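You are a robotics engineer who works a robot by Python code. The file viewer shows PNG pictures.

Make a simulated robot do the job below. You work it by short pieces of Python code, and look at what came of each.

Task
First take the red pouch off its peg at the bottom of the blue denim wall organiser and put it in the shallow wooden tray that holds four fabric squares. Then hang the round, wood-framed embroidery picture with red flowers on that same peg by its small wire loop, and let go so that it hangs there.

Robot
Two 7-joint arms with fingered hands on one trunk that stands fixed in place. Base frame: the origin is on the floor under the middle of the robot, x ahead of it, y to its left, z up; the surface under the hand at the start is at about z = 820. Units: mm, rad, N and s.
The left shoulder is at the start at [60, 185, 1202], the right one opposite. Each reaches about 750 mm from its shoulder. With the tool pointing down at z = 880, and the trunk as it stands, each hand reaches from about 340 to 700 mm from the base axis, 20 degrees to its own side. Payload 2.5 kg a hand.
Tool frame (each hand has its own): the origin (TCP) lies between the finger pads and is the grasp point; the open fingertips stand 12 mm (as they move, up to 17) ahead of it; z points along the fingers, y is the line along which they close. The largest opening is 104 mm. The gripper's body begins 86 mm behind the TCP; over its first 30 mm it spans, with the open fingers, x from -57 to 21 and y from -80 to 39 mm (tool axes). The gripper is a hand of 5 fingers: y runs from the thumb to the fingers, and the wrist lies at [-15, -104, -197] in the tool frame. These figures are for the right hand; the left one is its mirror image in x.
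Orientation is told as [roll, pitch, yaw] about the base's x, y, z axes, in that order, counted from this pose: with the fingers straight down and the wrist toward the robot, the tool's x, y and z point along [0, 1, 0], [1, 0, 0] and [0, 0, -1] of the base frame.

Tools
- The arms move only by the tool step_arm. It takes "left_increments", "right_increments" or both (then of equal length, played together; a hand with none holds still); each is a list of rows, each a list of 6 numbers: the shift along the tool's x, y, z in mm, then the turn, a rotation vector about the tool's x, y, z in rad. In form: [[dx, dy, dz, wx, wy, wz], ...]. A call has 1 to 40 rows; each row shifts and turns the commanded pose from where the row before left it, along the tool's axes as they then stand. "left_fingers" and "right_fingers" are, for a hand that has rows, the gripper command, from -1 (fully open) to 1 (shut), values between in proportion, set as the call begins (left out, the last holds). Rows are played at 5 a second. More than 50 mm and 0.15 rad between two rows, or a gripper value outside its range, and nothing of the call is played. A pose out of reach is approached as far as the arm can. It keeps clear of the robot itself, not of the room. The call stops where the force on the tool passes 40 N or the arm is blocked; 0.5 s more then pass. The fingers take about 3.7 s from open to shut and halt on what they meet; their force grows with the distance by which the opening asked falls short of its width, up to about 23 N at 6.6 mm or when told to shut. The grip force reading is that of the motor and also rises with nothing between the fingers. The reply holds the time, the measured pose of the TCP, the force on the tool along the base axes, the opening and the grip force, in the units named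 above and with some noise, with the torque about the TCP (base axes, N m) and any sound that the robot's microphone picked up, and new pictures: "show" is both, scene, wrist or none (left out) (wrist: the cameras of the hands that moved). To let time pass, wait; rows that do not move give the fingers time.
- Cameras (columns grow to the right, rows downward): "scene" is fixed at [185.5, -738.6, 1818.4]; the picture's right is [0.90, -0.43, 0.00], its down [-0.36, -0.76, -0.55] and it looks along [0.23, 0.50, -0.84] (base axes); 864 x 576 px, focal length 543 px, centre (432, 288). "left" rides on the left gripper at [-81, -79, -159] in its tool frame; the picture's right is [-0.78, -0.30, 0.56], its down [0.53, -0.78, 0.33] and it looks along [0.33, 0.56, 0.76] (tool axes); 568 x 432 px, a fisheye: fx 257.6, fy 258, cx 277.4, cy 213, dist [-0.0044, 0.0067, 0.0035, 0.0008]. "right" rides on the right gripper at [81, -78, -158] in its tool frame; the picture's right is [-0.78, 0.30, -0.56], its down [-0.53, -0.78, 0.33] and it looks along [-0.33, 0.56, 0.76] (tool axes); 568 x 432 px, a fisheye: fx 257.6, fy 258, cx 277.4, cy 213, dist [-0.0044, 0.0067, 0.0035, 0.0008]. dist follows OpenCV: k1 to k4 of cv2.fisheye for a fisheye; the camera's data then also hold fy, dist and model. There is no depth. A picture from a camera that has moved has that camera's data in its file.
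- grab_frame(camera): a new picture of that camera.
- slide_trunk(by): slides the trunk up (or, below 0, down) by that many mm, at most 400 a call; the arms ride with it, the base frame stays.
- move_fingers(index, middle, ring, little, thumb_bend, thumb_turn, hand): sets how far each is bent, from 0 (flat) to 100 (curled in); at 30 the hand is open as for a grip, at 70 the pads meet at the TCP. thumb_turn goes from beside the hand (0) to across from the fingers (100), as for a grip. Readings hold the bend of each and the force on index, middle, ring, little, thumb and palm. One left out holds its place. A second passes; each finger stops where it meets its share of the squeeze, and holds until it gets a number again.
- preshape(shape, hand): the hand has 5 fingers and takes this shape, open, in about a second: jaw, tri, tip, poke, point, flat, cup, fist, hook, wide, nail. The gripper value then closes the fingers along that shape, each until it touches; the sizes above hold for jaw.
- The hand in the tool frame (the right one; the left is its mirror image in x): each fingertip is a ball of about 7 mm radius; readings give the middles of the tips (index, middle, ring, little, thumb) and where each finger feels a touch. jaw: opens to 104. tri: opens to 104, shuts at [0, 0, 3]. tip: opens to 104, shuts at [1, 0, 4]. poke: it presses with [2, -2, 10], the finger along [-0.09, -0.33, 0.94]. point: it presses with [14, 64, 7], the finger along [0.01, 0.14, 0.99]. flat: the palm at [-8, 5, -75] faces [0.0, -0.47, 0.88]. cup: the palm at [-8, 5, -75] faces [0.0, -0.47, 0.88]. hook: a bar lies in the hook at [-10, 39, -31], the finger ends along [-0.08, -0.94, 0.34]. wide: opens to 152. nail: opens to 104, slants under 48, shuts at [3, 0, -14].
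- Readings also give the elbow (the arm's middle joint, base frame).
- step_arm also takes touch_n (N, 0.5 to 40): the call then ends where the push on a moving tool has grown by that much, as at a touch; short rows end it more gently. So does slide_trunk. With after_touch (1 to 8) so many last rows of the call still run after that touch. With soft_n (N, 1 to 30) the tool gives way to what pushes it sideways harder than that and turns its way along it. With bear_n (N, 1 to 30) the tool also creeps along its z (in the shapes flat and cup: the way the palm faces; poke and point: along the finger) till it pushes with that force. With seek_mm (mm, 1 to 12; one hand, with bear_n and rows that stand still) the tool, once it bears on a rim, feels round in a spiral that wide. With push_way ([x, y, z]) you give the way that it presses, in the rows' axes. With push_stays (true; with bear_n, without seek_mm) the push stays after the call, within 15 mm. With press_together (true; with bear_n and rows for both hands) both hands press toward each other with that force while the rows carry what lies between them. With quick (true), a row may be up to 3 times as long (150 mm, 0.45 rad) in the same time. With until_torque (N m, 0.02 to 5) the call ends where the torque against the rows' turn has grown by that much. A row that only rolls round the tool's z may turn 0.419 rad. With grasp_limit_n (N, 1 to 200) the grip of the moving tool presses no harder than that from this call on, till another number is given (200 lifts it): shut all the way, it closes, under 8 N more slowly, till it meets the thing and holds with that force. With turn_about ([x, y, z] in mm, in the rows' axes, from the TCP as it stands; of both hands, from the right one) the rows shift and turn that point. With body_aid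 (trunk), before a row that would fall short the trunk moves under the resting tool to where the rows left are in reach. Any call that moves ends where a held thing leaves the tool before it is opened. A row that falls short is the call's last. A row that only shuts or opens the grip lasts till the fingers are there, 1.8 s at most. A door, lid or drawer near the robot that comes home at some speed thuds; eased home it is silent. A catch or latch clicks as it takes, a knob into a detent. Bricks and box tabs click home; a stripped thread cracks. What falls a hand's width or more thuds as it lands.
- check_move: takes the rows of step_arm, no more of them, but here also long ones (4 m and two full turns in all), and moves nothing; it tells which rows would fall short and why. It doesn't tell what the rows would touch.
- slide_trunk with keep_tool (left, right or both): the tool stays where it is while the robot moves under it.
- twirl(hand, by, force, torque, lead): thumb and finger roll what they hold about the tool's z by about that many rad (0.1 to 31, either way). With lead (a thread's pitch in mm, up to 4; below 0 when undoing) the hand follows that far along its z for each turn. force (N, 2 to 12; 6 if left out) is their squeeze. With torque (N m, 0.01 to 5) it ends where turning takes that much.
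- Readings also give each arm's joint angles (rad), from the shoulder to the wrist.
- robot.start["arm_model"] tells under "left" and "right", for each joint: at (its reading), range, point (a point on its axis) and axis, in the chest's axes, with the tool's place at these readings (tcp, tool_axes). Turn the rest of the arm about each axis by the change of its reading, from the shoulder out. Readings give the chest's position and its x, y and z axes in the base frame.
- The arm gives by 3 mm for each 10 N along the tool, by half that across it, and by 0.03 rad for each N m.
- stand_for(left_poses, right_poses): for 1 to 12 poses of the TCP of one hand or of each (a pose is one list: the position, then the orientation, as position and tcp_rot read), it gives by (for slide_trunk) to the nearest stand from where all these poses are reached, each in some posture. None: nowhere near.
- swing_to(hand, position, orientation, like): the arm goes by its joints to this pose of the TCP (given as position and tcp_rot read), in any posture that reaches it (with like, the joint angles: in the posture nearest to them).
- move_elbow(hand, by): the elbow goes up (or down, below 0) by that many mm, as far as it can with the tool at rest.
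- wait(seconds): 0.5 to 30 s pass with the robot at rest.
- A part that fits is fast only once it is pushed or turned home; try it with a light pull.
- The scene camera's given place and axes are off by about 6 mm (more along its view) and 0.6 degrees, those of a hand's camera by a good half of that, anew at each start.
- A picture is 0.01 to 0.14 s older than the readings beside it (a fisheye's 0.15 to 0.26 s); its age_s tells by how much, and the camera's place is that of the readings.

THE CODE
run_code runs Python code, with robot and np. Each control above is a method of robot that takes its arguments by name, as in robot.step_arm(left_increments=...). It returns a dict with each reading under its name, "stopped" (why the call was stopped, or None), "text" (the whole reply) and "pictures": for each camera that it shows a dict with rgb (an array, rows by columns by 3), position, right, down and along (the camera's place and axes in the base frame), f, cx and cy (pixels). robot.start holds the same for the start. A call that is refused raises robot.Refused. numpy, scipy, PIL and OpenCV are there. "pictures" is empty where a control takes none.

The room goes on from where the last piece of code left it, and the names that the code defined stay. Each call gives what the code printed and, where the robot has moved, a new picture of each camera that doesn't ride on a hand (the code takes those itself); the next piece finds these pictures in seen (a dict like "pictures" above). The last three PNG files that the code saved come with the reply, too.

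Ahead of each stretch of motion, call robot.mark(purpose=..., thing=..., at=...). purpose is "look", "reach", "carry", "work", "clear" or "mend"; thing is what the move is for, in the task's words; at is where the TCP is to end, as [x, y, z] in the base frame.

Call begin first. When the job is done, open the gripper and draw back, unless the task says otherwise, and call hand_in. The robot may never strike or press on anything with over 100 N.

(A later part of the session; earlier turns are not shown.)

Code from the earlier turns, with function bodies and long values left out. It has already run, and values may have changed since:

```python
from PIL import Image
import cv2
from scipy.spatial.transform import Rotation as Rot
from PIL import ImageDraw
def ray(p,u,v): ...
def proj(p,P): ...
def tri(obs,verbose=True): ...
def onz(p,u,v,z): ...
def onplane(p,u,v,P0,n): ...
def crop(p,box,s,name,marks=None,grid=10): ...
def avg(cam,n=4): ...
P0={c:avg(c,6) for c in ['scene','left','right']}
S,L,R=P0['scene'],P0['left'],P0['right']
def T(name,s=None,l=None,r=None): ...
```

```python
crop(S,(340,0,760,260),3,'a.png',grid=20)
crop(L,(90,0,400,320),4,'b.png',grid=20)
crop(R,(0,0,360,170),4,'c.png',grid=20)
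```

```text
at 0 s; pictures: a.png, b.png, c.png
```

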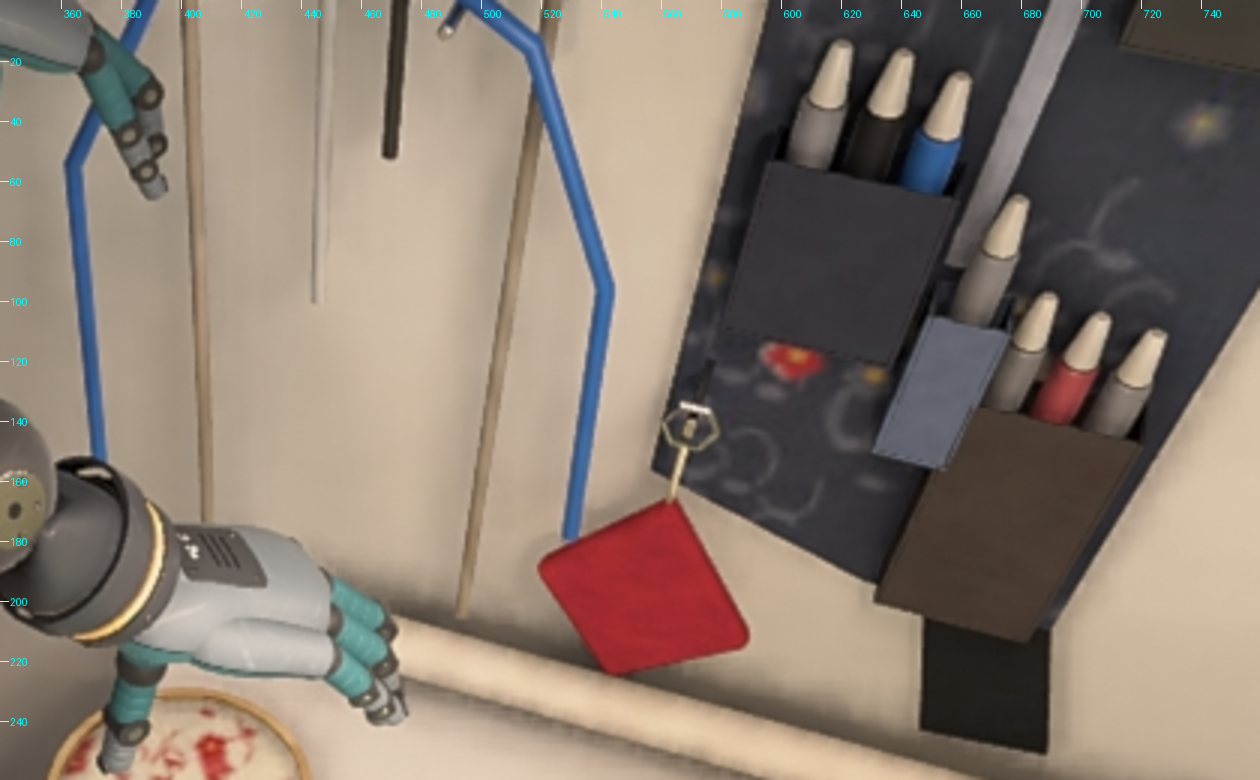

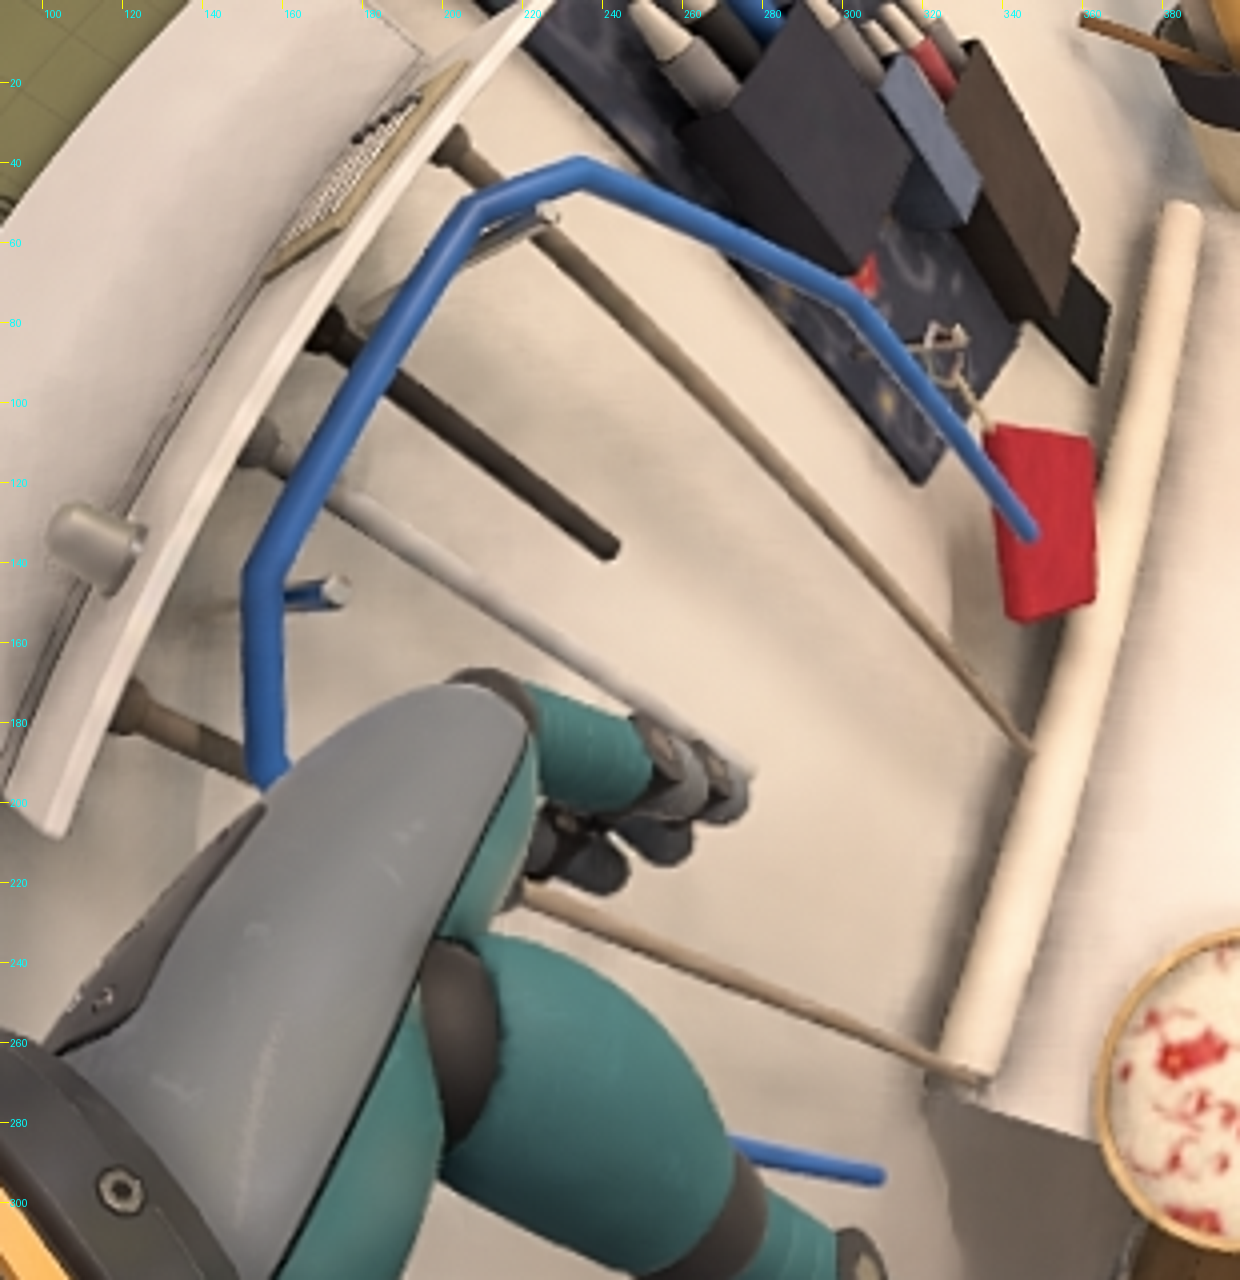

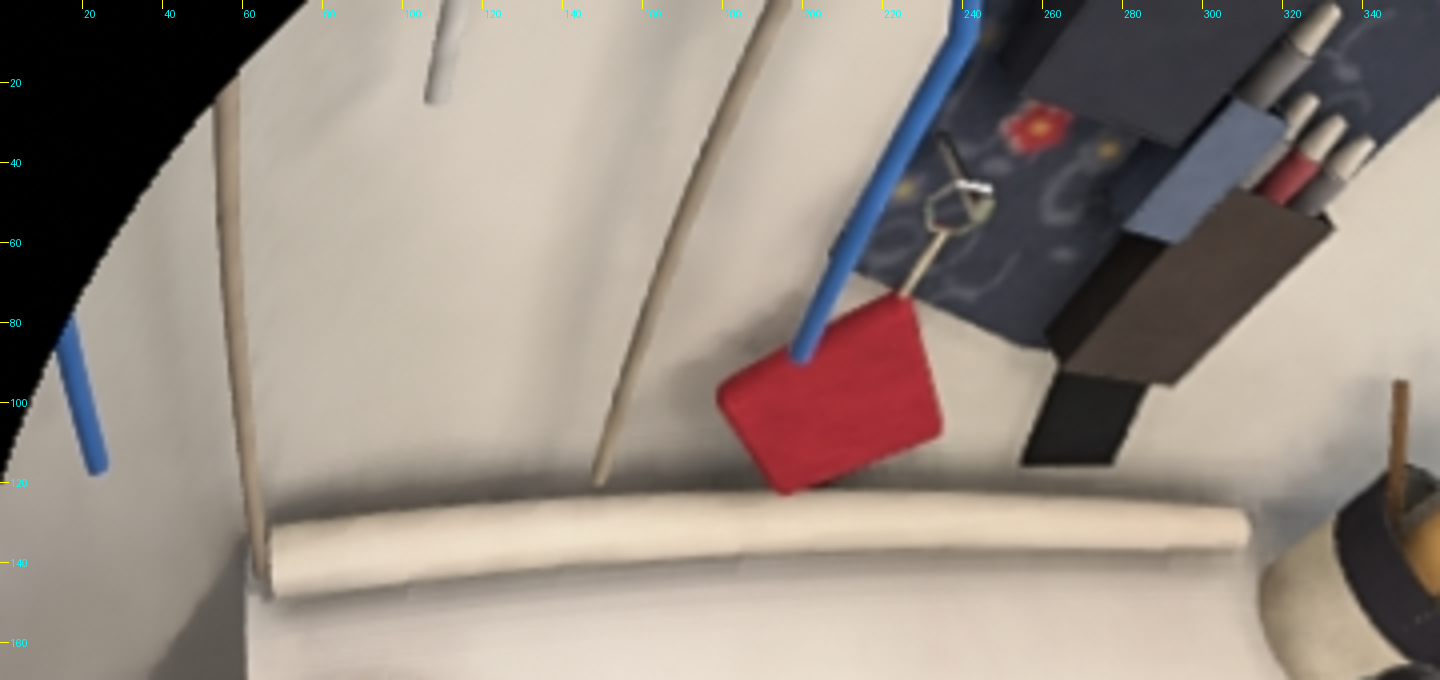

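```python
from scipy.optimize import least_squares
PIC={'S':('scene',S),'L':('left',L),'R':('right',R)}
OBS={}
def add(name,**kw): OBS.setdefault(name,{}).update(kw)
add('p_looptop',S=(571,135.3),L=(322,83),R=(243,46))
add('p_loopbot',S=(567.5,148.7),L=(329,93.5),R=(235.6,57.3))
add('p_stem',S=(563,166.5),L=(337,107),R=(225,73.3))
add('pegroot',S=(576.3,120),L=(304,88),R=(234.5,33))
add('blue_end',S=(529.5,178.5),L=(347,133.5),R=(199.5,89))
add('blue_k1',S=(541,96),L=(302,73),R=(240.5,6))
add('blue_k2',S=(517.5,14),L=(234.5,42))
add('blue_endL',L=(309,293),R=(23.7,116))
add('flower',S=(605,118.5),R=(259.3,31))
add('yflower',L=(311.3,99.5),R=(225.3,47))
add('orgc',S=(556.5,156),L=(319,121),R=(207,64))
add('tray1',S=(400.5,343),L=(485.5,255),R=(144.5,290.5))
add('tray2',S=(513.5,381),L=(494,162),R=(241,262))
add('tray3',S=(472,513.5),R=(276,357.5))
add('tray4',S=(345,463.5),R=(189.5,401))
add('matc',S=(696,381.7),L=(449,74))
add('fl1',S=(391.5,278),L=(416.2,276.5),R=(90.8,230.5))
add('fl2',S=(420.5,276.3),L=(413,250.3),R=(113.8,214))
add('fl3',S=(409.7,248.3),L=(383,264.3),R=(88.5,190.7))
add('dot',S=(408.5,237),L=(371,267.5),R=(81,180))
add('dot2',S=(399.5,293.8),L=(432.8,266.5),R=(107.5,242.2))
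add('dot3',S=(363,276.5),L=(416,303),R=(66,244.3))
add('lv1',S=(372.5,302),L=(444,289.5),R=(91.5,266))
add('lv2',S=(373.5,309),L=(451,287.5),R=(96.5,271.5))
add('lv3',S=(380.5,311.3),L=(452.5,280.5),R=(103.5,270))
add('lv4',S=(386.8,307),L=(447,275.3),R=(106,262.5))
add('five',S=(403,315),L=(453,260.3),R=(123.7,260.5))
add('dowelR',S=(493.8,204.5),L=(347.5,186),R=(149,120))
add('dowelL',L=(335,270),R=(65.5,148))
add('black',S=(469.5,51),L=(242,137))
add('grey',S=(445.5,100),R=(108.5,24))
add('pk1_bl',S=(580,108.5),L=(302.5,68),R=(254.3,23))
add('pk1_br',S=(636,121.5),L=(316.5,39),R=(294,36))
add('pk1_tl',S=(595,53.5),L=(270.5,27))
add('pk2_bl',S=(630.7,149.5),L=(330.5,55),R=(281,56.5))
add('pk2_br',S=(654,155.5),L=(334,44.5),R=(292,60))
add('pk3_bl',S=(631,199.5),L=(353.3,78.5),R=(265.5,91.5))
add('pk3_br',S=(682.5,213),L=(359,56.5),R=(292.5,95.5))
add('blk_bl',S=(646.3,242.3),L=(363.5,96),R=(254.5,115.7))
add('blk_br',S=(688.5,250.5),L=(367.3,76),R=(277.5,115.3))
add('rollend',S=(760,295),L=(385,51),R=(311,132))
CAMS=['scene','left','right']; CORR={c:np.zeros(6) for c in CAMS}
def corr(p,cam,c=None):
    c=CORR[cam] if c is None else c
    M=np.stack([p['right'],p['down'],p['along']],1); q=dict(p)
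    q['position']=p['position']+M@c[:3]; M2=M@Rot.from_rotvec(c[3:]).as_matrix()
    q['right'],q['down'],q['along']=M2.T; return q
ang=np.radians(45)
EA=np.array([np.sin(ang),-np.cos(ang),0]);EB=np.array([np.cos(ang),np.sin(ang),0]);EZ=np.array([0,0,1.])
W=np.stack([EA,EB,EZ],1)
def room(P): return np.array(P)@W
def base(Q): return np.array(Q,float)@W.T
PTS={}
def bundle(show=None):
    names=[n for n in OBS if len(OBS[n])>1]
    X0=np.array([tri([(PIC[k][1],*uv) for k,uv in OBS[n].items()])[0] for n in names])
    def f(x):
        cs={c:x[6*i:6*i+6]*np.array([1,1,1,.001,.001,.001]) for i,c in enumerate(CAMS)}
        X=x[18:].reshape(-1,3); r=[]
        for c in CAMS:
            s=1 if c=='scene' else .6
            r+=list(cs[c]/(s*np.array([4,4,6,.007,.007,.007])))
        for k,(c,p) in PIC.items():
            idx=[i for i,n in enumerate(names) if k in OBS[n]]
            if idx: r+=list(((proj(corr(p,c,cs[c]),X[idx])-np.array([OBS[names[i]][k] for i in idx]))/.5).ravel())
        return np.array(r)
    s=least_squares(f,np.r_[np.zeros(18),X0.ravel()],loss='soft_l1')
    for i,c in enumerate(CAMS): CORR[c]=s.x[6*i:6*i+6]*np.array([1,1,1,.001,.001,.001]); print(c,CORR[c])
    for n,X in zip(names,s.x[18:].reshape(-1,3)):
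        PTS[n]=X
        if show is None or n in show: print(n,room(X).round(1),{k:round(float(np.linalg.norm(proj(corr(PIC[k][1],PIC[k][0]),X)-uv)),1) for k,uv in OBS[n].items()})
bundle()
```

```text
scene [-2.972  0.145 -2.336 -0.001 -0.003 -0.011]
left [ 0.934  0.066 -4.193 -0.     0.001  0.003]
right [-0.53  -2.4    4.524  0.     0.    -0.001]
p_looptop [ 621.3  406.9 1157. ] {'S': 0.0, 'L': 0.2, 'R': 0.2}
p_loopbot [ 621.5  406.9 1125.8] {'S': 0.0, 'L': 0.3, 'R': 0.3}
p_stem [ 622.4  409.4 1078.9] {'S': 0.1, 'L': 0.1, 'R': 0.2}
pegroot [ 621.   457.  1151.1] {'S': 0.5, 'L': 1.2, 'R': 0.2}
blue_end [ 568.   380.7 1054.8] {'S': 0.1, 'L': 0.3, 'R': 0.5}
blue_k1 [ 557.5  379.1 1244.7] {'S': 0.8, 'L': 0.2, 'R': 1.7}
blue_k2 [ 499.4  382.1 1368.8] {'S': 0.5, 'L': 0.4}
blue_endL [ 233.8  377.1 1009. ] {'L': 0.2, 'R': 0.1}
flower [ 669.4  457.7 1169.8] {'S': 0.3, 'R': 0.4}
yflower [ 620.1  457.5 1112.1] {'L': 0.2, 'R': 0.2}
orgc [ 602.7  461.2 1054.9] {'S': 0.4, 'L': 0.4, 'R': 0.3}
tray1 [420.2  54.3 854.2] {'S': 0.4, 'L': 0.9, 'R': 0.3}
tray2 [654.1  54.1 855.4] {'S': 0.1, 'L': 0.3, 'R': 0.4}
tray3 [ 653.7 -199.   851.9] {'S': 0.1, 'R': 0.1}
tray4 [ 419.  -197.8  850.1] {'S': 0.4, 'R': 0.5}
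matc [989.6 189.1 831.3] {'S': 0.1, 'L': 0.2}
fl1 [337.9 204.1 835.6] {'S': 0.2, 'L': 0.2, 'R': 0.3}
fl2 [396.2 229.3 838. ] {'S': 0.1, 'L': 0.1, 'R': 0.1}
fl3 [345.5 293.8 836.5] {'S': 0.3, 'L': 0.2, 'R': 0.2}
dot [330.4 322.1 837.3] {'S': 0.1, 'L': 0.2, 'R': 0.1}
dot2 [370.  171.4 837.1] {'S': 0.0, 'L': 0.1, 'R': 0.1}
dot3 [277.9 185.6 836.5] {'S': 0.1, 'L': 0.1, 'R': 0.1}
lv1 [324.8 130.1 840.5] {'S': 0.2, 'L': 0.1, 'R': 0.1}
lv2 [333.  116.3 838.6] {'S': 0.2, 'L': 0.7, 'R': 0.5}
lv3 [349.  116.4 838.3] {'S': 0.2, 'L': 0.3, 'R': 0.6}
lv4 [357.4 131.3 837.1] {'S': 0.0, 'L': 0.3, 'R': 0.3}
five [395.9 126.7 834. ] {'S': 0.1, 'L': 0.3, 'R': 0.1}
dowelR [499.5 413.1 918.9] {'S': 0.2, 'L': 1.1, 'R': 1.2}
dowelL [296.  415.8 832.1] {'L': 0.6, 'R': 0.4}
black [ 419.5  416.2 1269.4] {'S': 0.3, 'L': 0.3}
grey [ 380.5  412.3 1163.2] {'S': 0.1, 'R': 0.1}
pk1_bl [ 623.4  424.8 1202.8] {'S': 0.2, 'L': 1.0, 'R': 0.6}
pk1_br [ 719.7  424.4 1202.8] {'S': 0.2, 'L': 0.7, 'R': 1.1}
pk1_tl [ 622.2  423.7 1309.5] {'S': 0.8, 'L': 1.1}
pk2_bl [ 728.8  422.2 1145. ] {'S': 0.2, 'L': 0.4, 'R': 0.6}
pk2_br [ 770.4  426.4 1141.2] {'S': 0.0, 'L': 0.9, 'R': 0.8}
pk3_bl [ 765.   421.2 1029.2] {'S': 0.1, 'L': 0.1, 'R': 0.1}
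pk3_br [ 864.4  426.2 1024.7] {'S': 0.0, 'L': 0.3, 'R': 0.3}
blk_bl [838.  460.2 880. ] {'S': 0.2, 'L': 0.2, 'R': 0.2}
blk_br [924.2 460.3 890.2] {'S': 0.2, 'L': 0.6, 'R': 0.2}
rollend [1084.   416.7  866.7] {'S': 0.5, 'L': 1.3, 'R': 0.2}
at 0 s; pictures: none, as the robot has not moved
```

```python
R0=np.array([[0,1,0],[1,0,0],[0,0,-1.]]).T
def rot_of(rpy): return Rot.from_euler('xyz',rpy).as_matrix()@R0
def rpy_of(M): return Rot.from_matrix(M@R0.T).as_euler('xyz')
def pose(r,h): return np.array(r[h+'_position'],float),rot_of(r[h+'_tcp_rot'])
ZK={'matc':(822,1.5),'five':(822,1.5)}
KNOWN=[]  # (pickey, X, uv, sigma)
def bundle(show=None):
    names=[n for n in OBS if len(OBS[n])>1]
    X0=np.array([tri([(PIC[k][1],*uv) for k,uv in OBS[n].items()])[0] for n in names])
    def f(x):
        cs={c:x[6*i:6*i+6]*np.array([1,1,1,.001,.001,.001]) for i,c in enumerate(CAMS)}
        X=x[18:].reshape(-1,3); r=[]
        for c in CAMS:
            s=1 if c=='scene' else .6
            r+=list(cs[c]/(s*np.array([4,4,8,.007,.007,.007])))
        for k,(c,p) in PIC.items():
            idx=[i for i,n in enumerate(names) if k in OBS[n]]
            if idx: r+=list(((proj(corr(p,c,cs[c]),X[idx])-np.array([OBS[names[i]][k] for i in idx]))/.5).ravel())
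        for n,(z,s) in ZK.items(): r.append((X[names.index(n),2]-z)/s)
        for k,Xk,uv,s in KNOWN:
            c,p=PIC[k]; r+=list((proj(corr(p,c,cs[c]),Xk)-uv)/s)
        return np.array(r)
    s=least_squares(f,np.r_[np.zeros(18),X0.ravel()],loss='soft_l1',f_scale=2)
    for i,c in enumerate(CAMS): CORR[c]=s.x[6*i:6*i+6]*np.array([1,1,1,.001,.001,.001]); print(c,CORR[c])
    for n,X in zip(names,s.x[18:].reshape(-1,3)):
        PTS[n]=X
        if show is None or n in show: print(n,room(X).round(1),{k:round(float(np.linalg.norm(proj(corr(PIC[k][1],PIC[k][0]),X)-uv)),1) for k,uv in OBS[n].items()})
bundle()
st=robot.start
tips={h:pose(st,h)[0]+np.array(st[h+'_fingertips'])@pose(st,h)[1].T for h in ('left','right')}
crop(S,(290,20,490,270),4,'a.png',marks=proj(corr(S,'scene'),np.r_[tips['left'],tips['right']]))
crop(L,(200,160,340,360),5,'b.png',marks=proj(corr(L,'left'),tips['left']))
crop(R,(220,160,360,360),5,'c.png',marks=proj(corr(R,'right'),tips['right']))
```

```text
scene [-2.048  1.199 -9.371 -0.004 -0.002 -0.011]
left [ 0.751  0.252 -2.697 -0.     0.     0.003]
right [-0.852 -1.675  6.736  0.     0.    -0.001]
p_looptop [ 625.5  411.2 1152.1] {'S': 0.1, 'L': 0.2, 'R': 0.3}
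p_loopbot [ 625.8  411.3 1120.4] {'S': 0.0, 'L': 0.3, 'R': 0.3}
p_stem [ 626.8  413.9 1072.8] {'S': 0.1, 'L': 0.1, 'R': 0.2}
pegroot [ 625.1  461.4 1146.3] {'S': 0.6, 'L': 1.0, 'R': 0.3}
blue_end [ 571.8  384.9 1048.3] {'S': 0.2, 'L': 0.4, 'R': 0.5}
blue_k1 [ 560.5  382.9 1241.3] {'S': 0.9, 'L': 0.2, 'R': 1.5}
blue_k2 [ 501.7  385.7 1366.7] {'S': 0.6, 'L': 0.5}
blue_endL [ 233.1  381.8 1001.2] {'L': 0.2, 'R': 0.1}
flower [ 674.2  462.7 1165. ] {'S': 0.3, 'R': 0.3}
yflower [ 624.5  462.7 1106.3] {'L': 0.2, 'R': 0.2}
orgc [ 607.   466.6 1048.2] {'S': 0.5, 'L': 0.4, 'R': 0.3}
tray1 [422.  54. 845.] {'S': 0.4, 'L': 0.8, 'R': 0.4}
tray2 [659.1  54.1 845.8] {'S': 0.1, 'L': 0.4, 'R': 0.4}
tray3 [ 658.6 -202.5  842.6] {'S': 0.0, 'R': 0.1}
tray4 [ 420.7 -201.3  840.8] {'S': 0.4, 'R': 0.6}
matc [999.5 190.8 821.8] {'S': 0.1, 'L': 0.3}
fl1 [338.6 206.4 824.8] {'S': 0.2, 'L': 0.2, 'R': 0.3}
fl2 [397.8 231.9 827.4] {'S': 0.1, 'L': 0.1, 'R': 0.1}
fl3 [346.4 297.5 825.4] {'S': 0.3, 'L': 0.2, 'R': 0.2}
dot [331.1 326.3 826. ] {'S': 0.1, 'L': 0.2, 'R': 0.1}
dot2 [371.2 173.1 826.7] {'S': 0.0, 'L': 0.1, 'R': 0.1}
dot3 [277.8 187.6 825.7] {'S': 0.1, 'L': 0.1, 'R': 0.1}
lv1 [325.4 131.2 830.1] {'S': 0.2, 'L': 0.1, 'R': 0.1}
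lv2 [333.7 117.1 828.7] {'S': 0.3, 'L': 0.6, 'R': 0.6}
lv3 [349.8 117.3 828. ] {'S': 0.3, 'L': 0.3, 'R': 0.5}
lv4 [358.5 132.4 826.7] {'S': 0.0, 'L': 0.3, 'R': 0.3}
five [397.4 128.  822.4] {'S': 0.2, 'L': 0.3, 'R': 0.2}
dowelR [502.7 417.9 909.9] {'S': 0.2, 'L': 1.1, 'R': 1.1}
dowelL [296.3 421.  821.9] {'L': 0.6, 'R': 0.5}
black [ 421.1  420.4 1266.1] {'S': 0.3, 'L': 0.2}
grey [ 381.8  416.5 1158.2] {'S': 0.1, 'R': 0.1}
pk1_bl [ 627.7  429.6 1198.4] {'S': 0.3, 'L': 0.9, 'R': 0.7}
pk1_br [ 725.1  428.6 1198.8] {'S': 0.2, 'L': 0.8, 'R': 0.9}
pk1_tl [ 626.1  428.5 1306.6] {'S': 0.8, 'L': 1.0}
pk2_bl [ 734.5  426.7 1139.9] {'S': 0.2, 'L': 0.4, 'R': 0.6}
pk2_br [ 776.6  431.1 1136.1] {'S': 0.1, 'L': 0.9, 'R': 0.9}
pk3_bl [ 771.4  426.  1022.3] {'S': 0.2, 'L': 0.1, 'R': 0.1}
pk3_br [ 872.1  431.1 1017.8] {'S': 0.1, 'L': 0.4, 'R': 0.3}
blk_bl [845.9 465.9 870.5] {'S': 0.1, 'L': 0.2, 'R': 0.2}
blk_br [933.3 465.8 881. ] {'S': 0.2, 'L': 0.6, 'R': 0.3}
rollend [1096.1  422.8  856.3] {'S': 0.6, 'L': 1.1, 'R': 0.3}
at 0 s; pictures: a.png, b.png, c.png
```

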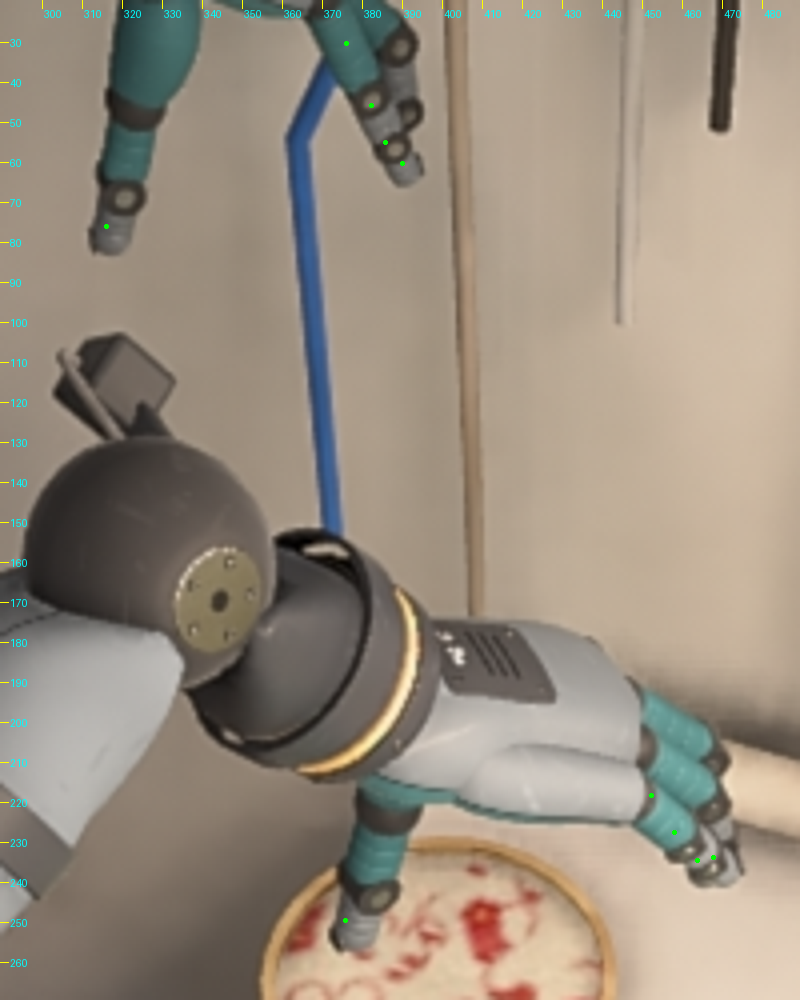

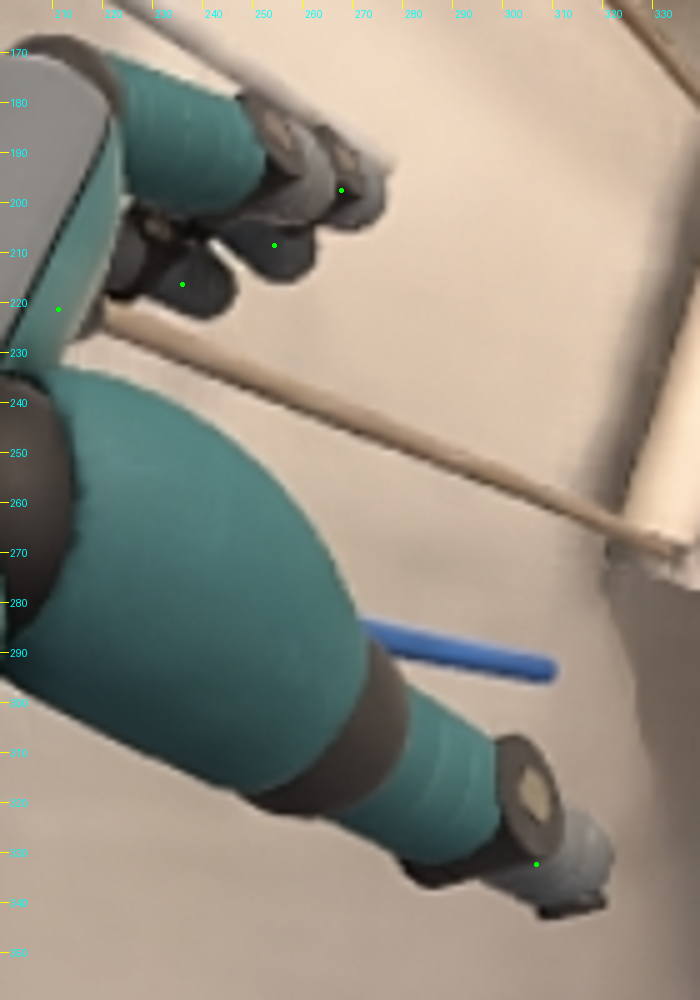

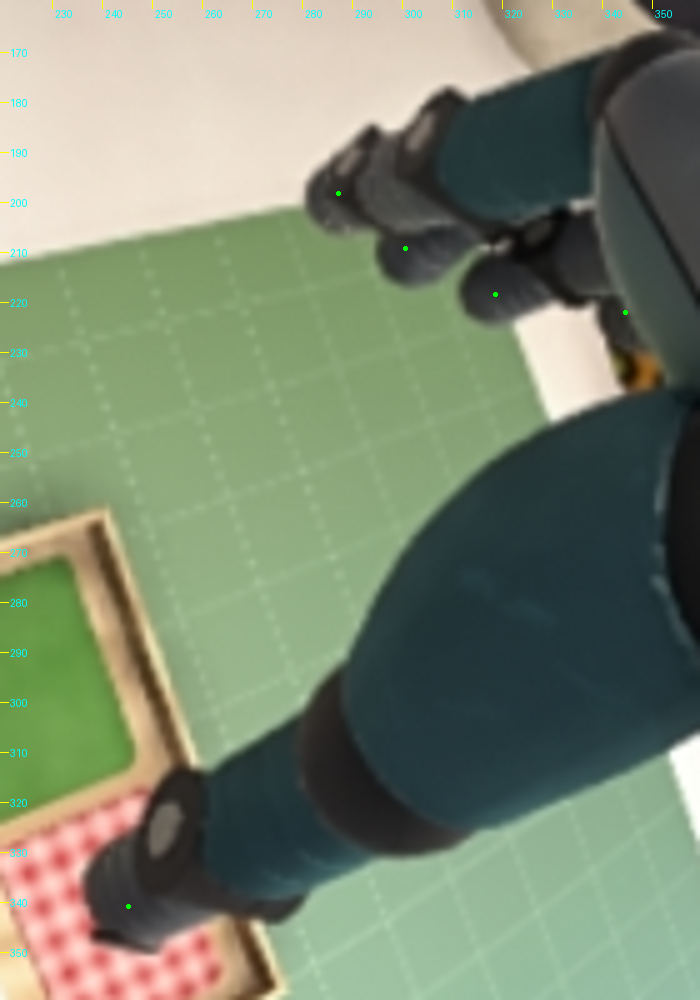

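```python
def C(k): return corr(PIC[k][1],PIC[k][0])
def rect(p,O,U,V,ur,vr,s=3,grid=20):
    us=np.arange(ur[0],ur[1],1/s); vs=np.arange(vr[1],vr[0],-1/s)
    X=np.array(O)+us[None,:,None]*np.array(U)+vs[:,None,None]*np.array(V)
    uv=proj(p,X).astype(np.float32)
    im=Image.fromarray(cv2.remap(p['rgb'],uv[...,0],uv[...,1],cv2.INTER_CUBIC)); d=ImageDraw.Draw(im)
    for u in range(int(np.ceil(ur[0]/grid))*grid,int(ur[1]),grid):
        d.text(((u-ur[0])*s+2,2),str(u),fill=(0,255,255))
        for v in range(int(np.ceil(vr[0]/grid))*grid,int(vr[1]),grid):
            x,y=(u-ur[0])*s,(vr[1]-v)*s; d.line([x-3,y,x+3,y],fill=(0,255,255)); d.line([x,y-3,x,y+3],fill=(0,255,255))
    for v in range(int(np.ceil(vr[0]/grid))*grid,int(vr[1]),grid): d.text((2,(vr[1]-v)*s-10),str(v),fill=(0,255,255))
    return im
def hcat(ims,name):
    w=sum(i.width for i in ims);h=max(i.height for i in ims); o=Image.new('RGB',(w,h));x=0
    for i in ims: o.paste(i,(x,0));x+=i.width
    o.save(name)
hcat([rect(C(k),base([0,405,0]),EA,EZ,(530,725),(880,1180)) for k in 'SRL'],'a.png')
hcat([rect(C(k),[0,0,834],EA,EB,(230,450),(100,360),s=2.8) for k in 'SRL'],'b.png')
hcat([rect(C(k),[0,0,830],EA,EB,(400,690),(-230,80),s=2) for k in 'SRL'],'c.png')
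```

```text
at 0 s; pictures: a.png, b.png, c.png
```

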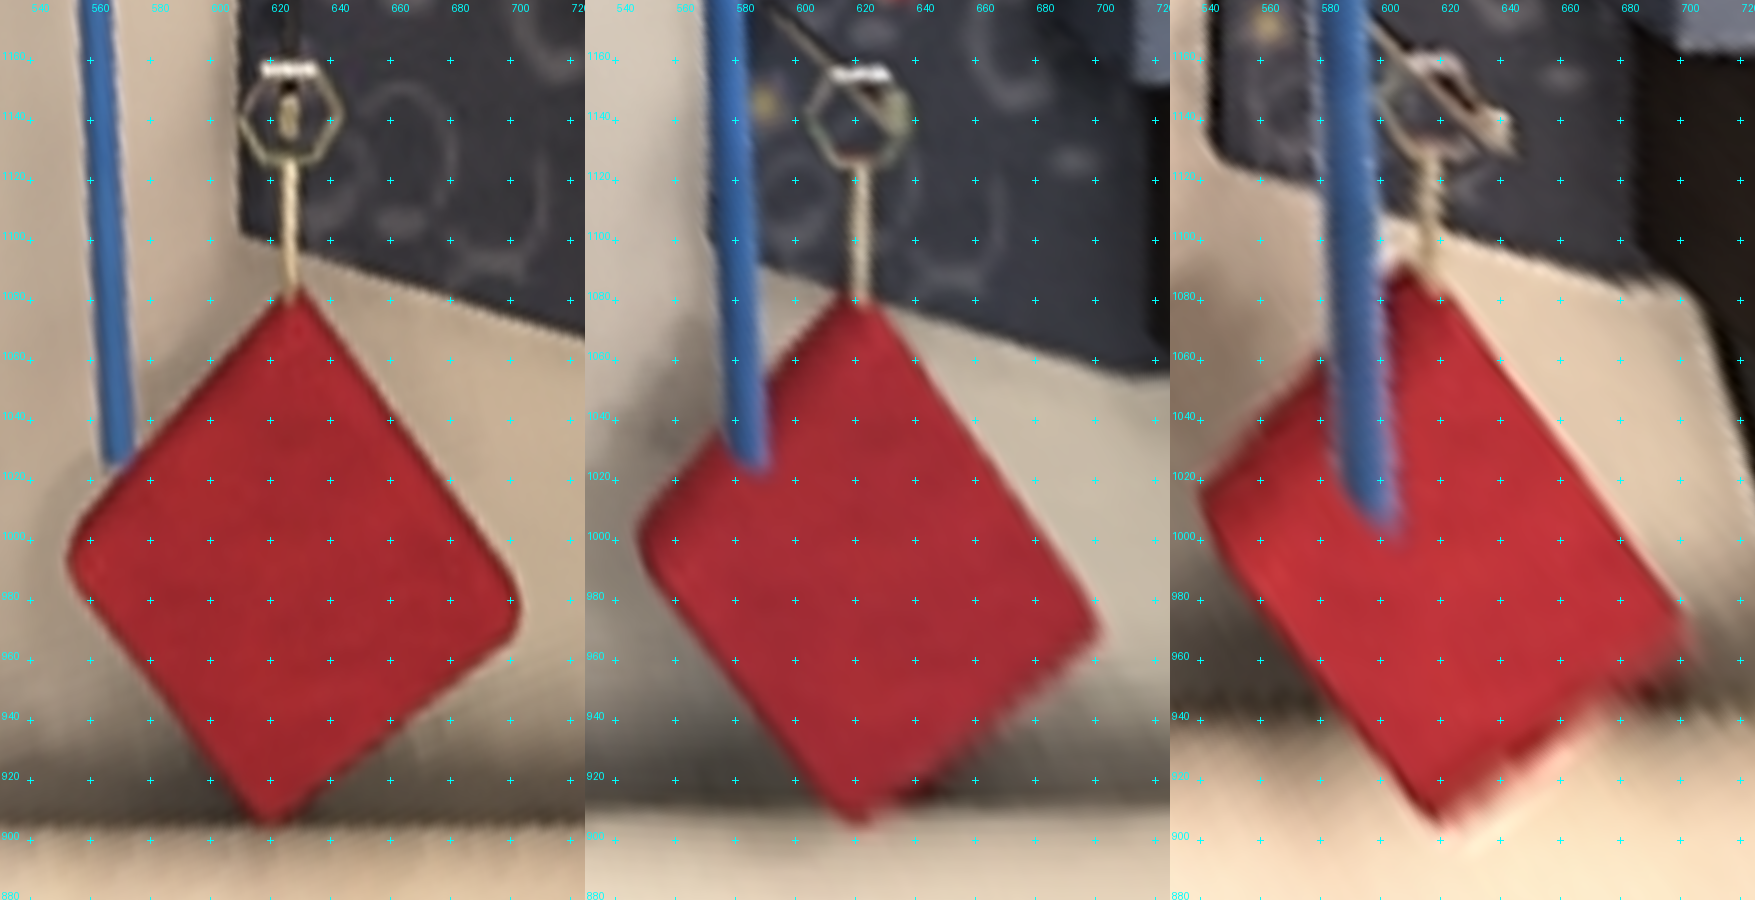

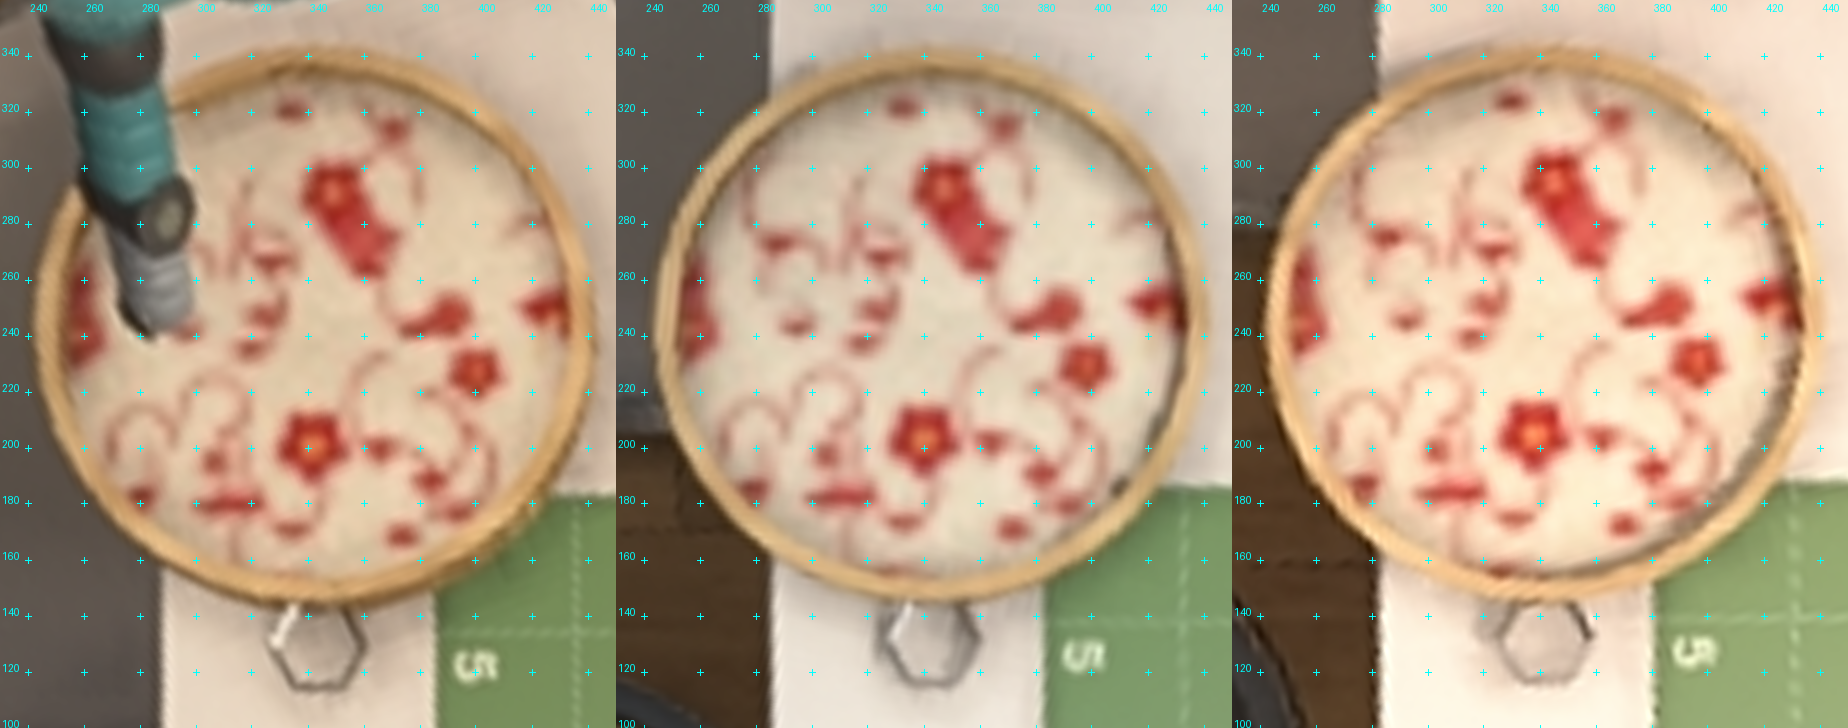

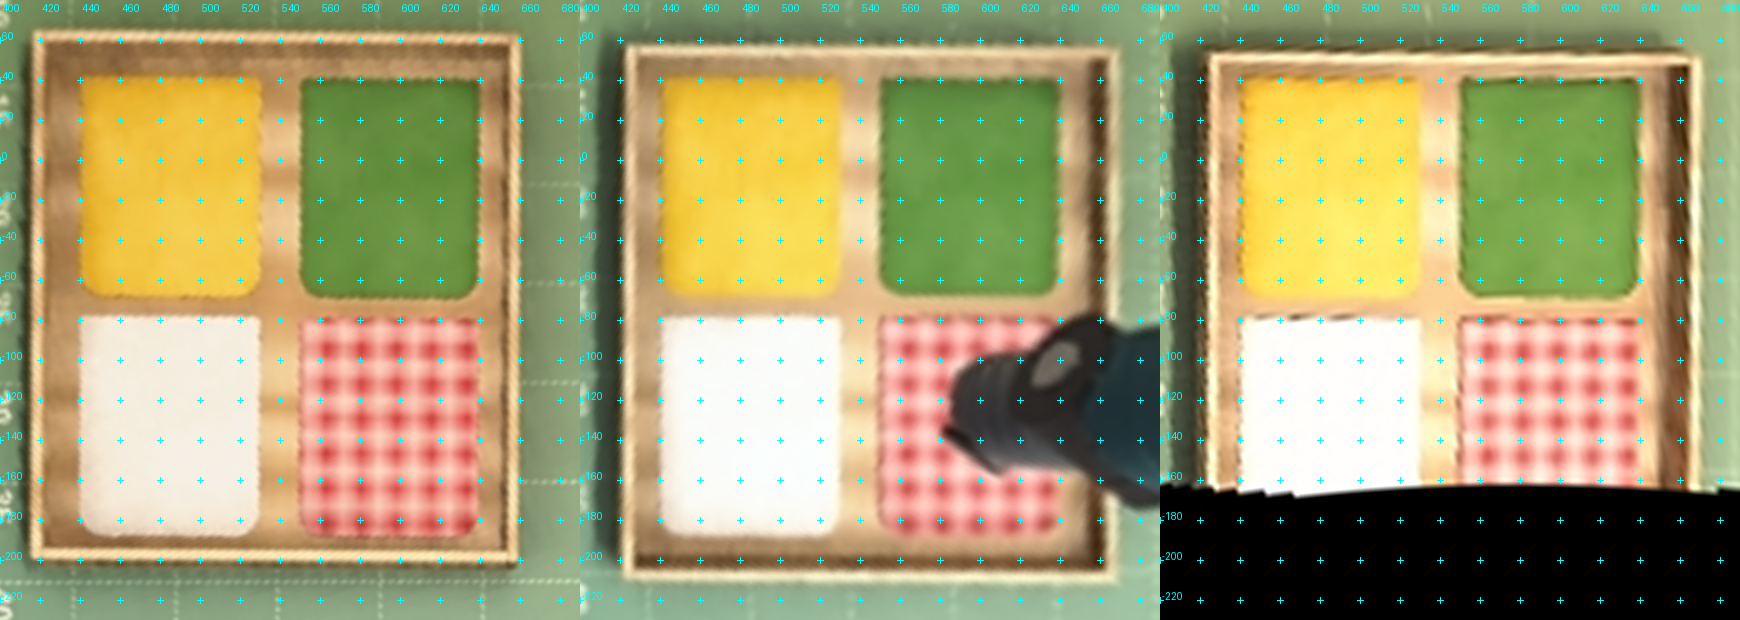

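```python
AM=robot.start['arm_model']
def rv(ax,t):
    x,y,z=ax; c,s=np.cos(t),np.sin(t); K=np.array([[0,-z,y],[z,0,-x],[-y,x,0]]); return np.eye(3)+s*K+(1-c)*K@K
MD={}
for h in AM:
    m=AM[h]; ax=np.array(m['axis']); ax/=np.linalg.norm(ax,axis=1)[:,None]
    P_,M_=pose(st,h); ch=np.array(st['chest position'])
    MD[h]=dict(q0=np.array(m['at']),rng=np.array(m['range']),pt=np.array(m['point']),ax=ax,tcp=np.array(m['tcp']),M=M_)
def fk(h,q,cz,jac=False):
    m=MD[h]; Rm=np.eye(3); t=np.array([3.2,-2.6,cz]); pts=[];axs=[]
    for i in range(7):
        p=Rm@m['pt'][i]+t; a=Rm@m['ax'][i]; pts.append(p);axs.append(a)
        Ri=rv(a,q[i]-m['q0'][i]); Rm=Ri@Rm; t=Ri@(t-p)+p
    P=Rm@m['tcp']+t; M=Rm@m['M']; pts=np.array(pts);axs=np.array(axs)
    if jac: return P,M,pts,np.r_[np.cross(axs,P-pts).T,axs.T*200]
    return P,M,pts
def ik(h,P,M,cz,q,it=60,cen=0.0):
    q=np.array(q,float); lo,hi=MD[h]['rng'].T
    for i in range(it):
        p,m,_,J=fk(h,q,cz,True); e=np.r_[P-p,Rot.from_matrix(M@m.T).as_rotvec()*200]
        if np.linalg.norm(e)<.2 and (cen==0 or i>it//2): break
        Ji=J.T@np.linalg.inv(J@J.T+25*np.eye(6)); dq=Ji@e
        if cen and i<=it//2:
            u=(q-(lo+hi)/2)/((hi-lo)/2); dq+=(np.eye(7)-Ji@J)@(-cen*u**3)
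        n=np.abs(dq).max(); q=np.clip(q+dq*min(1,.4/max(n,1e-9)),lo,hi)
    return q,np.linalg.norm(e)
def iks(h,P,M,cz,n=30):
    lo,hi=MD[h]['rng'].T; out=[]; g=np.random.default_rng(0)
    for i in range(n):
        q,e=ik(h,P,M,cz,g.uniform(lo,hi),it=120,cen=.3)
        if e<1 and all(np.abs(q-o).max()>.4 for o in out): out.append(q)
    return out
def Mroom(y,z):
    z=np.array(z,float);z/=np.linalg.norm(z);y=np.array(y,float);y-=z*(y@z);y/=np.linalg.norm(y)
    return W@np.stack([np.cross(y,z),y,z],1)
def showik(h,Pr,M,cz):
    print(h,Pr,cz)
    for q in iks(h,base(Pr),M,cz): print('  ',q.round(2),'elbow',room(fk(h,q,cz)[2][3]).round(0),'wrist',room(fk(h,q,cz)[2][5]).round(0))
Mp=Mroom([.8,0,.6],[0,1,0])
for cz in (1100,1050,1000): showik('right',[626,413,988],Mp,cz)
showik('right',[515,-99,837],Mroom([1,0,0],[0,0,-1]),1050)
for cz in (1200,1050): 
    showik('left',[264,245,825],Mroom([0,0,-1],[1,0,0]),cz)
    showik('left',[264,245,825],Mroom([0,0,1],[1,0,0]),cz)
showik('right',[621,385,950],Mroom([0,1,-.2],[1,0,.17]),1050)
print(robot.stand_for(right_poses=[list(base([626,413,988]))+list(rpy_of(Mp))])['text'])
```

```text
right [626, 413, 988] 1100
   [ 1.08 -0.1   1.04  0.48  1.46 -0.81 -1.32] elbow [338.  91. 982.] wrist [550. 216. 913.]
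   [ 1.18  0.33 -1.51  0.48 -1.79 -0.73 -2.  ] elbow [ 395.   34. 1004.] wrist [550. 216. 913.]
   [ 0.98  0.19 -0.41  0.48  0.05  0.56  1.46] elbow [369.  44. 968.] wrist [550. 216. 913.]
   [ 1.05  0.28 -0.89  0.48  0.68  0.6   1.26] elbow [383.  35. 981.] wrist [550. 216. 913.]
right [626, 413, 988] 1050
   [ 1.01 -0.13  0.7   0.75  1.52 -0.66 -1.01] elbow [325.  95. 922.] wrist [550. 216. 913.]
   [ 1.23  0.46 -1.39  0.74 -1.72 -0.58 -2.2 ] elbow [414.   8. 970.] wrist [550. 216. 913.]
   [ 1.01  0.33 -0.67  0.75  0.51  0.37  1.26] elbow [389.  18. 926.] wrist [550. 216. 913.]
right [626, 413, 988] 1000
   [ 1.   -0.08  0.44  0.88  1.49 -0.51 -0.72] elbow [333.  88. 871.] wrist [550. 216. 913.]
   [ 1.29  0.52 -1.32  0.88 -1.61 -0.46 -2.34] elbow [423.  -4. 938.] wrist [550. 216. 913.]
   [ 1.05  0.38 -0.65  0.88  0.59  0.22  1.19] elbow [399.  12. 888.] wrist [550. 216. 913.]
   [ 1.01  0.32 -0.49  0.88  0.15  0.19  1.5 ] elbow [390.  19. 879.] wrist [550. 216. 913.]
right [515, -99, 837] 1050
   [ 1.65 -0.22  1.7   2.36 -0.89 -1.33 -1.48] elbow [ 334.  129. 1068.] wrist [ 410. -113. 1034.]
   [-0.77  0.99  0.98  2.36 -2.35  1.59 -2.18] elbow [ 279. -315.  946.] wrist [ 410. -114. 1034.]
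   [ 0.64  2.12 -1.03  2.36 -2.23  0.9  -1.57] elbow [ 295. -305. 1159.] wrist [ 410. -113. 1034.]
   [ 0.85  2.07 -1.16  2.36  0.92 -1.    1.48] elbow [ 292. -319. 1131.] wrist [ 409. -113. 1034.]
   [ 1.98 -0.14  1.93  2.36  2.22  1.05  1.43] elbow [ 337.  102. 1151.] wrist [ 409. -114. 1034.]
   [-0.52  0.87  0.87  2.36  0.71 -1.73  0.82] elbow [ 279. -291.  904.] wrist [ 409. -113. 1034.]
   [ 2.97  0.55  2.35  2.36  0.31 -0.41  2.61] elbow [ 318. -160. 1268.] wrist [ 409. -114. 1034.]
left [264, 245, 825] 1200
   [ 0.56  0.74 -1.64  2.01  2.8   0.7   1.21] elbow [-127.  371. 1019.] wrist [ 67. 229. 931.]
   [ 0.55  0.74 -1.62  2.01 -0.34 -0.7  -1.95] elbow [-128.  369. 1017.] wrist [ 67. 229. 931.]
   [-0.46 -0.06 -0.23  2.01  0.48 -0.86  2.3 ] elbow [-144.   86.  949.] wrist [ 67. 229. 931.]
   [-0.39  0.15 -0.39  2.01 -2.73  0.76 -0.55] elbow [-171.  136.  945.] wrist [ 67. 229. 931.]
left [264, 245, 825] 1200
   [ 0.09 -0.25  0.54  0.62  1.95 -1.8  -2.65] elbow [-19. 160. 938.] wrist [ 67. 261. 719.]
   [ 0.13  0.12 -0.79  0.62  0.1   1.59  0.15] elbow [-66. 221. 934.] wrist [ 67. 261. 720.]
left [264, 245, 825] 1050
   [ 0.95  0.83 -1.63  2.5   0.13 -1.07 -2.05] elbow [-106.  417.  934.] wrist [ 67. 229. 931.]
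   [-0.31 -0.13 -0.33  2.5   0.25 -1.45  2.62] elbow [-102.   99.  790.] wrist [ 67. 229. 931.]
left [264, 245, 825] 1050
   [-0.12  0.46 -0.71  1.71  0.21  0.91  0.08] elbow [-174.  241.  802.] wrist [ 67. 261. 719.]
   [-0.35 -0.22  0.03  1.71  2.24 -1.18 -2.23] elbow [-98.  81. 795.] wrist [ 67. 261. 719.]
   [ 0.9   0.6  -2.15  1.71  1.3   1.57 -0.62] elbow [-61. 394. 896.] wrist [ 67. 261. 719.]
   [ 1.15  0.37 -2.57  1.71  1.57  1.9  -0.67] elbow [ 10. 395. 930.] wrist [ 68. 261. 719.]
   [ 0.58  0.69 -1.71  1.71 -2.09 -1.3   2.63] elbow [-115.  368.  864.] wrist [ 67. 261. 719.]
right [621, 385, 950] 1050
   [ 0.77 -0.15 -0.13  1.18  2.35  0.5   2.02] elbow [286.  82. 873.] wrist [421. 284. 951.]
   [ 0.95  0.22 -0.8   1.18 -0.6  -0.79 -0.56] elbow [366.  38. 908.] wrist [421. 284. 951.]
by: -300.0
at 0 s; pictures: scene
```

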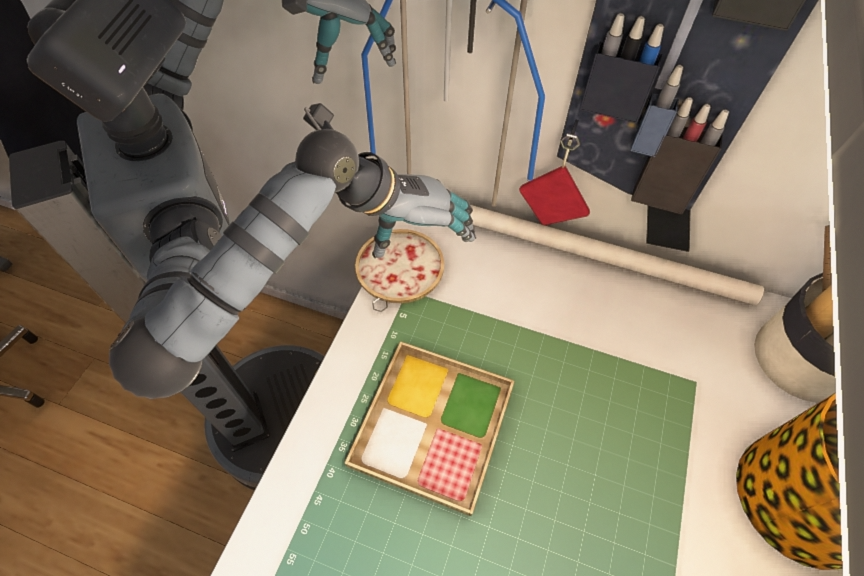

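```python
from scipy.spatial.transform import Slerp
CMD={h:pose(st,h) for h in ('left','right')}
def rows_from(start,poses):
    P,M=start; rows=[]
    for p,m in poses:
        rows.append([float(v) for v in np.r_[M.T@(p-P),Rot.from_matrix(M.T@m).as_rotvec()]]); P,M=p,m
    return rows
def lin(A,B,step=30,rstep=.1,n=None,ease=False):
    d=np.linalg.norm(B[0]-A[0]); w=Rot.from_matrix(A[1].T@B[1]).as_rotvec()
    if n is None: n=max(1,int(np.ceil(max(d/step,np.linalg.norm(w)/rstep))))
    ts=np.arange(1,n+1)/n
    if ease: ts=.4*ts+.6*(ts*ts*(3-2*ts))
    return [(A[0]+(B[0]-A[0])*t,A[1]@Rot.from_rotvec(w*t).as_matrix()) for t in ts]
for dz in (100,150,200,250):
    tgt=[(base([626,330,988+dz]),Mp),(base([626,413,988+dz]),Mp)]
    r=robot.check_move(right_increments=rows_from(CMD['right'],tgt)); print(dz,r['text'])
print(r.keys())
```

```text
100 right hand would fall short: row 1, 2 (row 1: joint 1, 2 at its end (1 is at the shoulder); short by 48.0 mm and 0.209 rad; another posture of the arm reaches the last pose; with body_aid the robot looks for a place from which the rows are in reach)
right fingertips at the last pose, as now bent (base frame): [[766.0, -178.0, 1128.0], [774.0, -185.0, 1115.0], [779.0, -195.0, 1101.0], [770.0, -213.0, 1088.0], [701.0, -115.0, 1053.0]]
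150 right hand would fall short: row 1, 2 (row 1: joint 1, 2 at its end (1 is at the shoulder); short by 26.0 mm and 0.122 rad; another posture of the arm reaches the last pose; with body_aid the robot looks for a place from which the rows are in reach)
right fingertips at the last pose, as now bent (base frame): [[766.0, -178.0, 1178.0], [774.0, -185.0, 1165.0], [779.0, -195.0, 1151.0], [770.0, -213.0, 1138.0], [701.0, -115.0, 1103.0]]
200 right hand would fall short: row 1, 2 (row 1: joint 1, 2 at its end (1 is at the shoulder); short by 5.0 mm and 0.017 rad; another posture of the arm reaches the last pose; with body_aid the robot looks for a place from which the rows are in reach)
right fingertips at the last pose, as now bent (base frame): [[766.0, -178.0, 1228.0], [774.0, -185.0, 1215.0], [778.0, -195.0, 1201.0], [770.0, -213.0, 1188.0], [701.0, -115.0, 1153.0]]
250 right hand would fall short: row 2 (row 2: joint 1, 2 at its end (1 is at the shoulder); short by 53.0 mm and 0.0 rad; another posture of the arm reaches the last pose; with body_aid the robot looks for a place from which the rows are in reach)
right fingertips at the last pose, as now bent (base frame): [[765.0, -177.0, 1278.0], [774.0, -185.0, 1265.0], [778.0, -195.0, 1251.0], [770.0, -213.0, 1238.0], [701.0, -115.0, 1203.0]]
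dict_keys(['stopped', 'text', 'right hand would fall short', 'right fingertips at the last pose, as now bent (base frame)', 'pictures'])
at 0 s; pictures: scene
```

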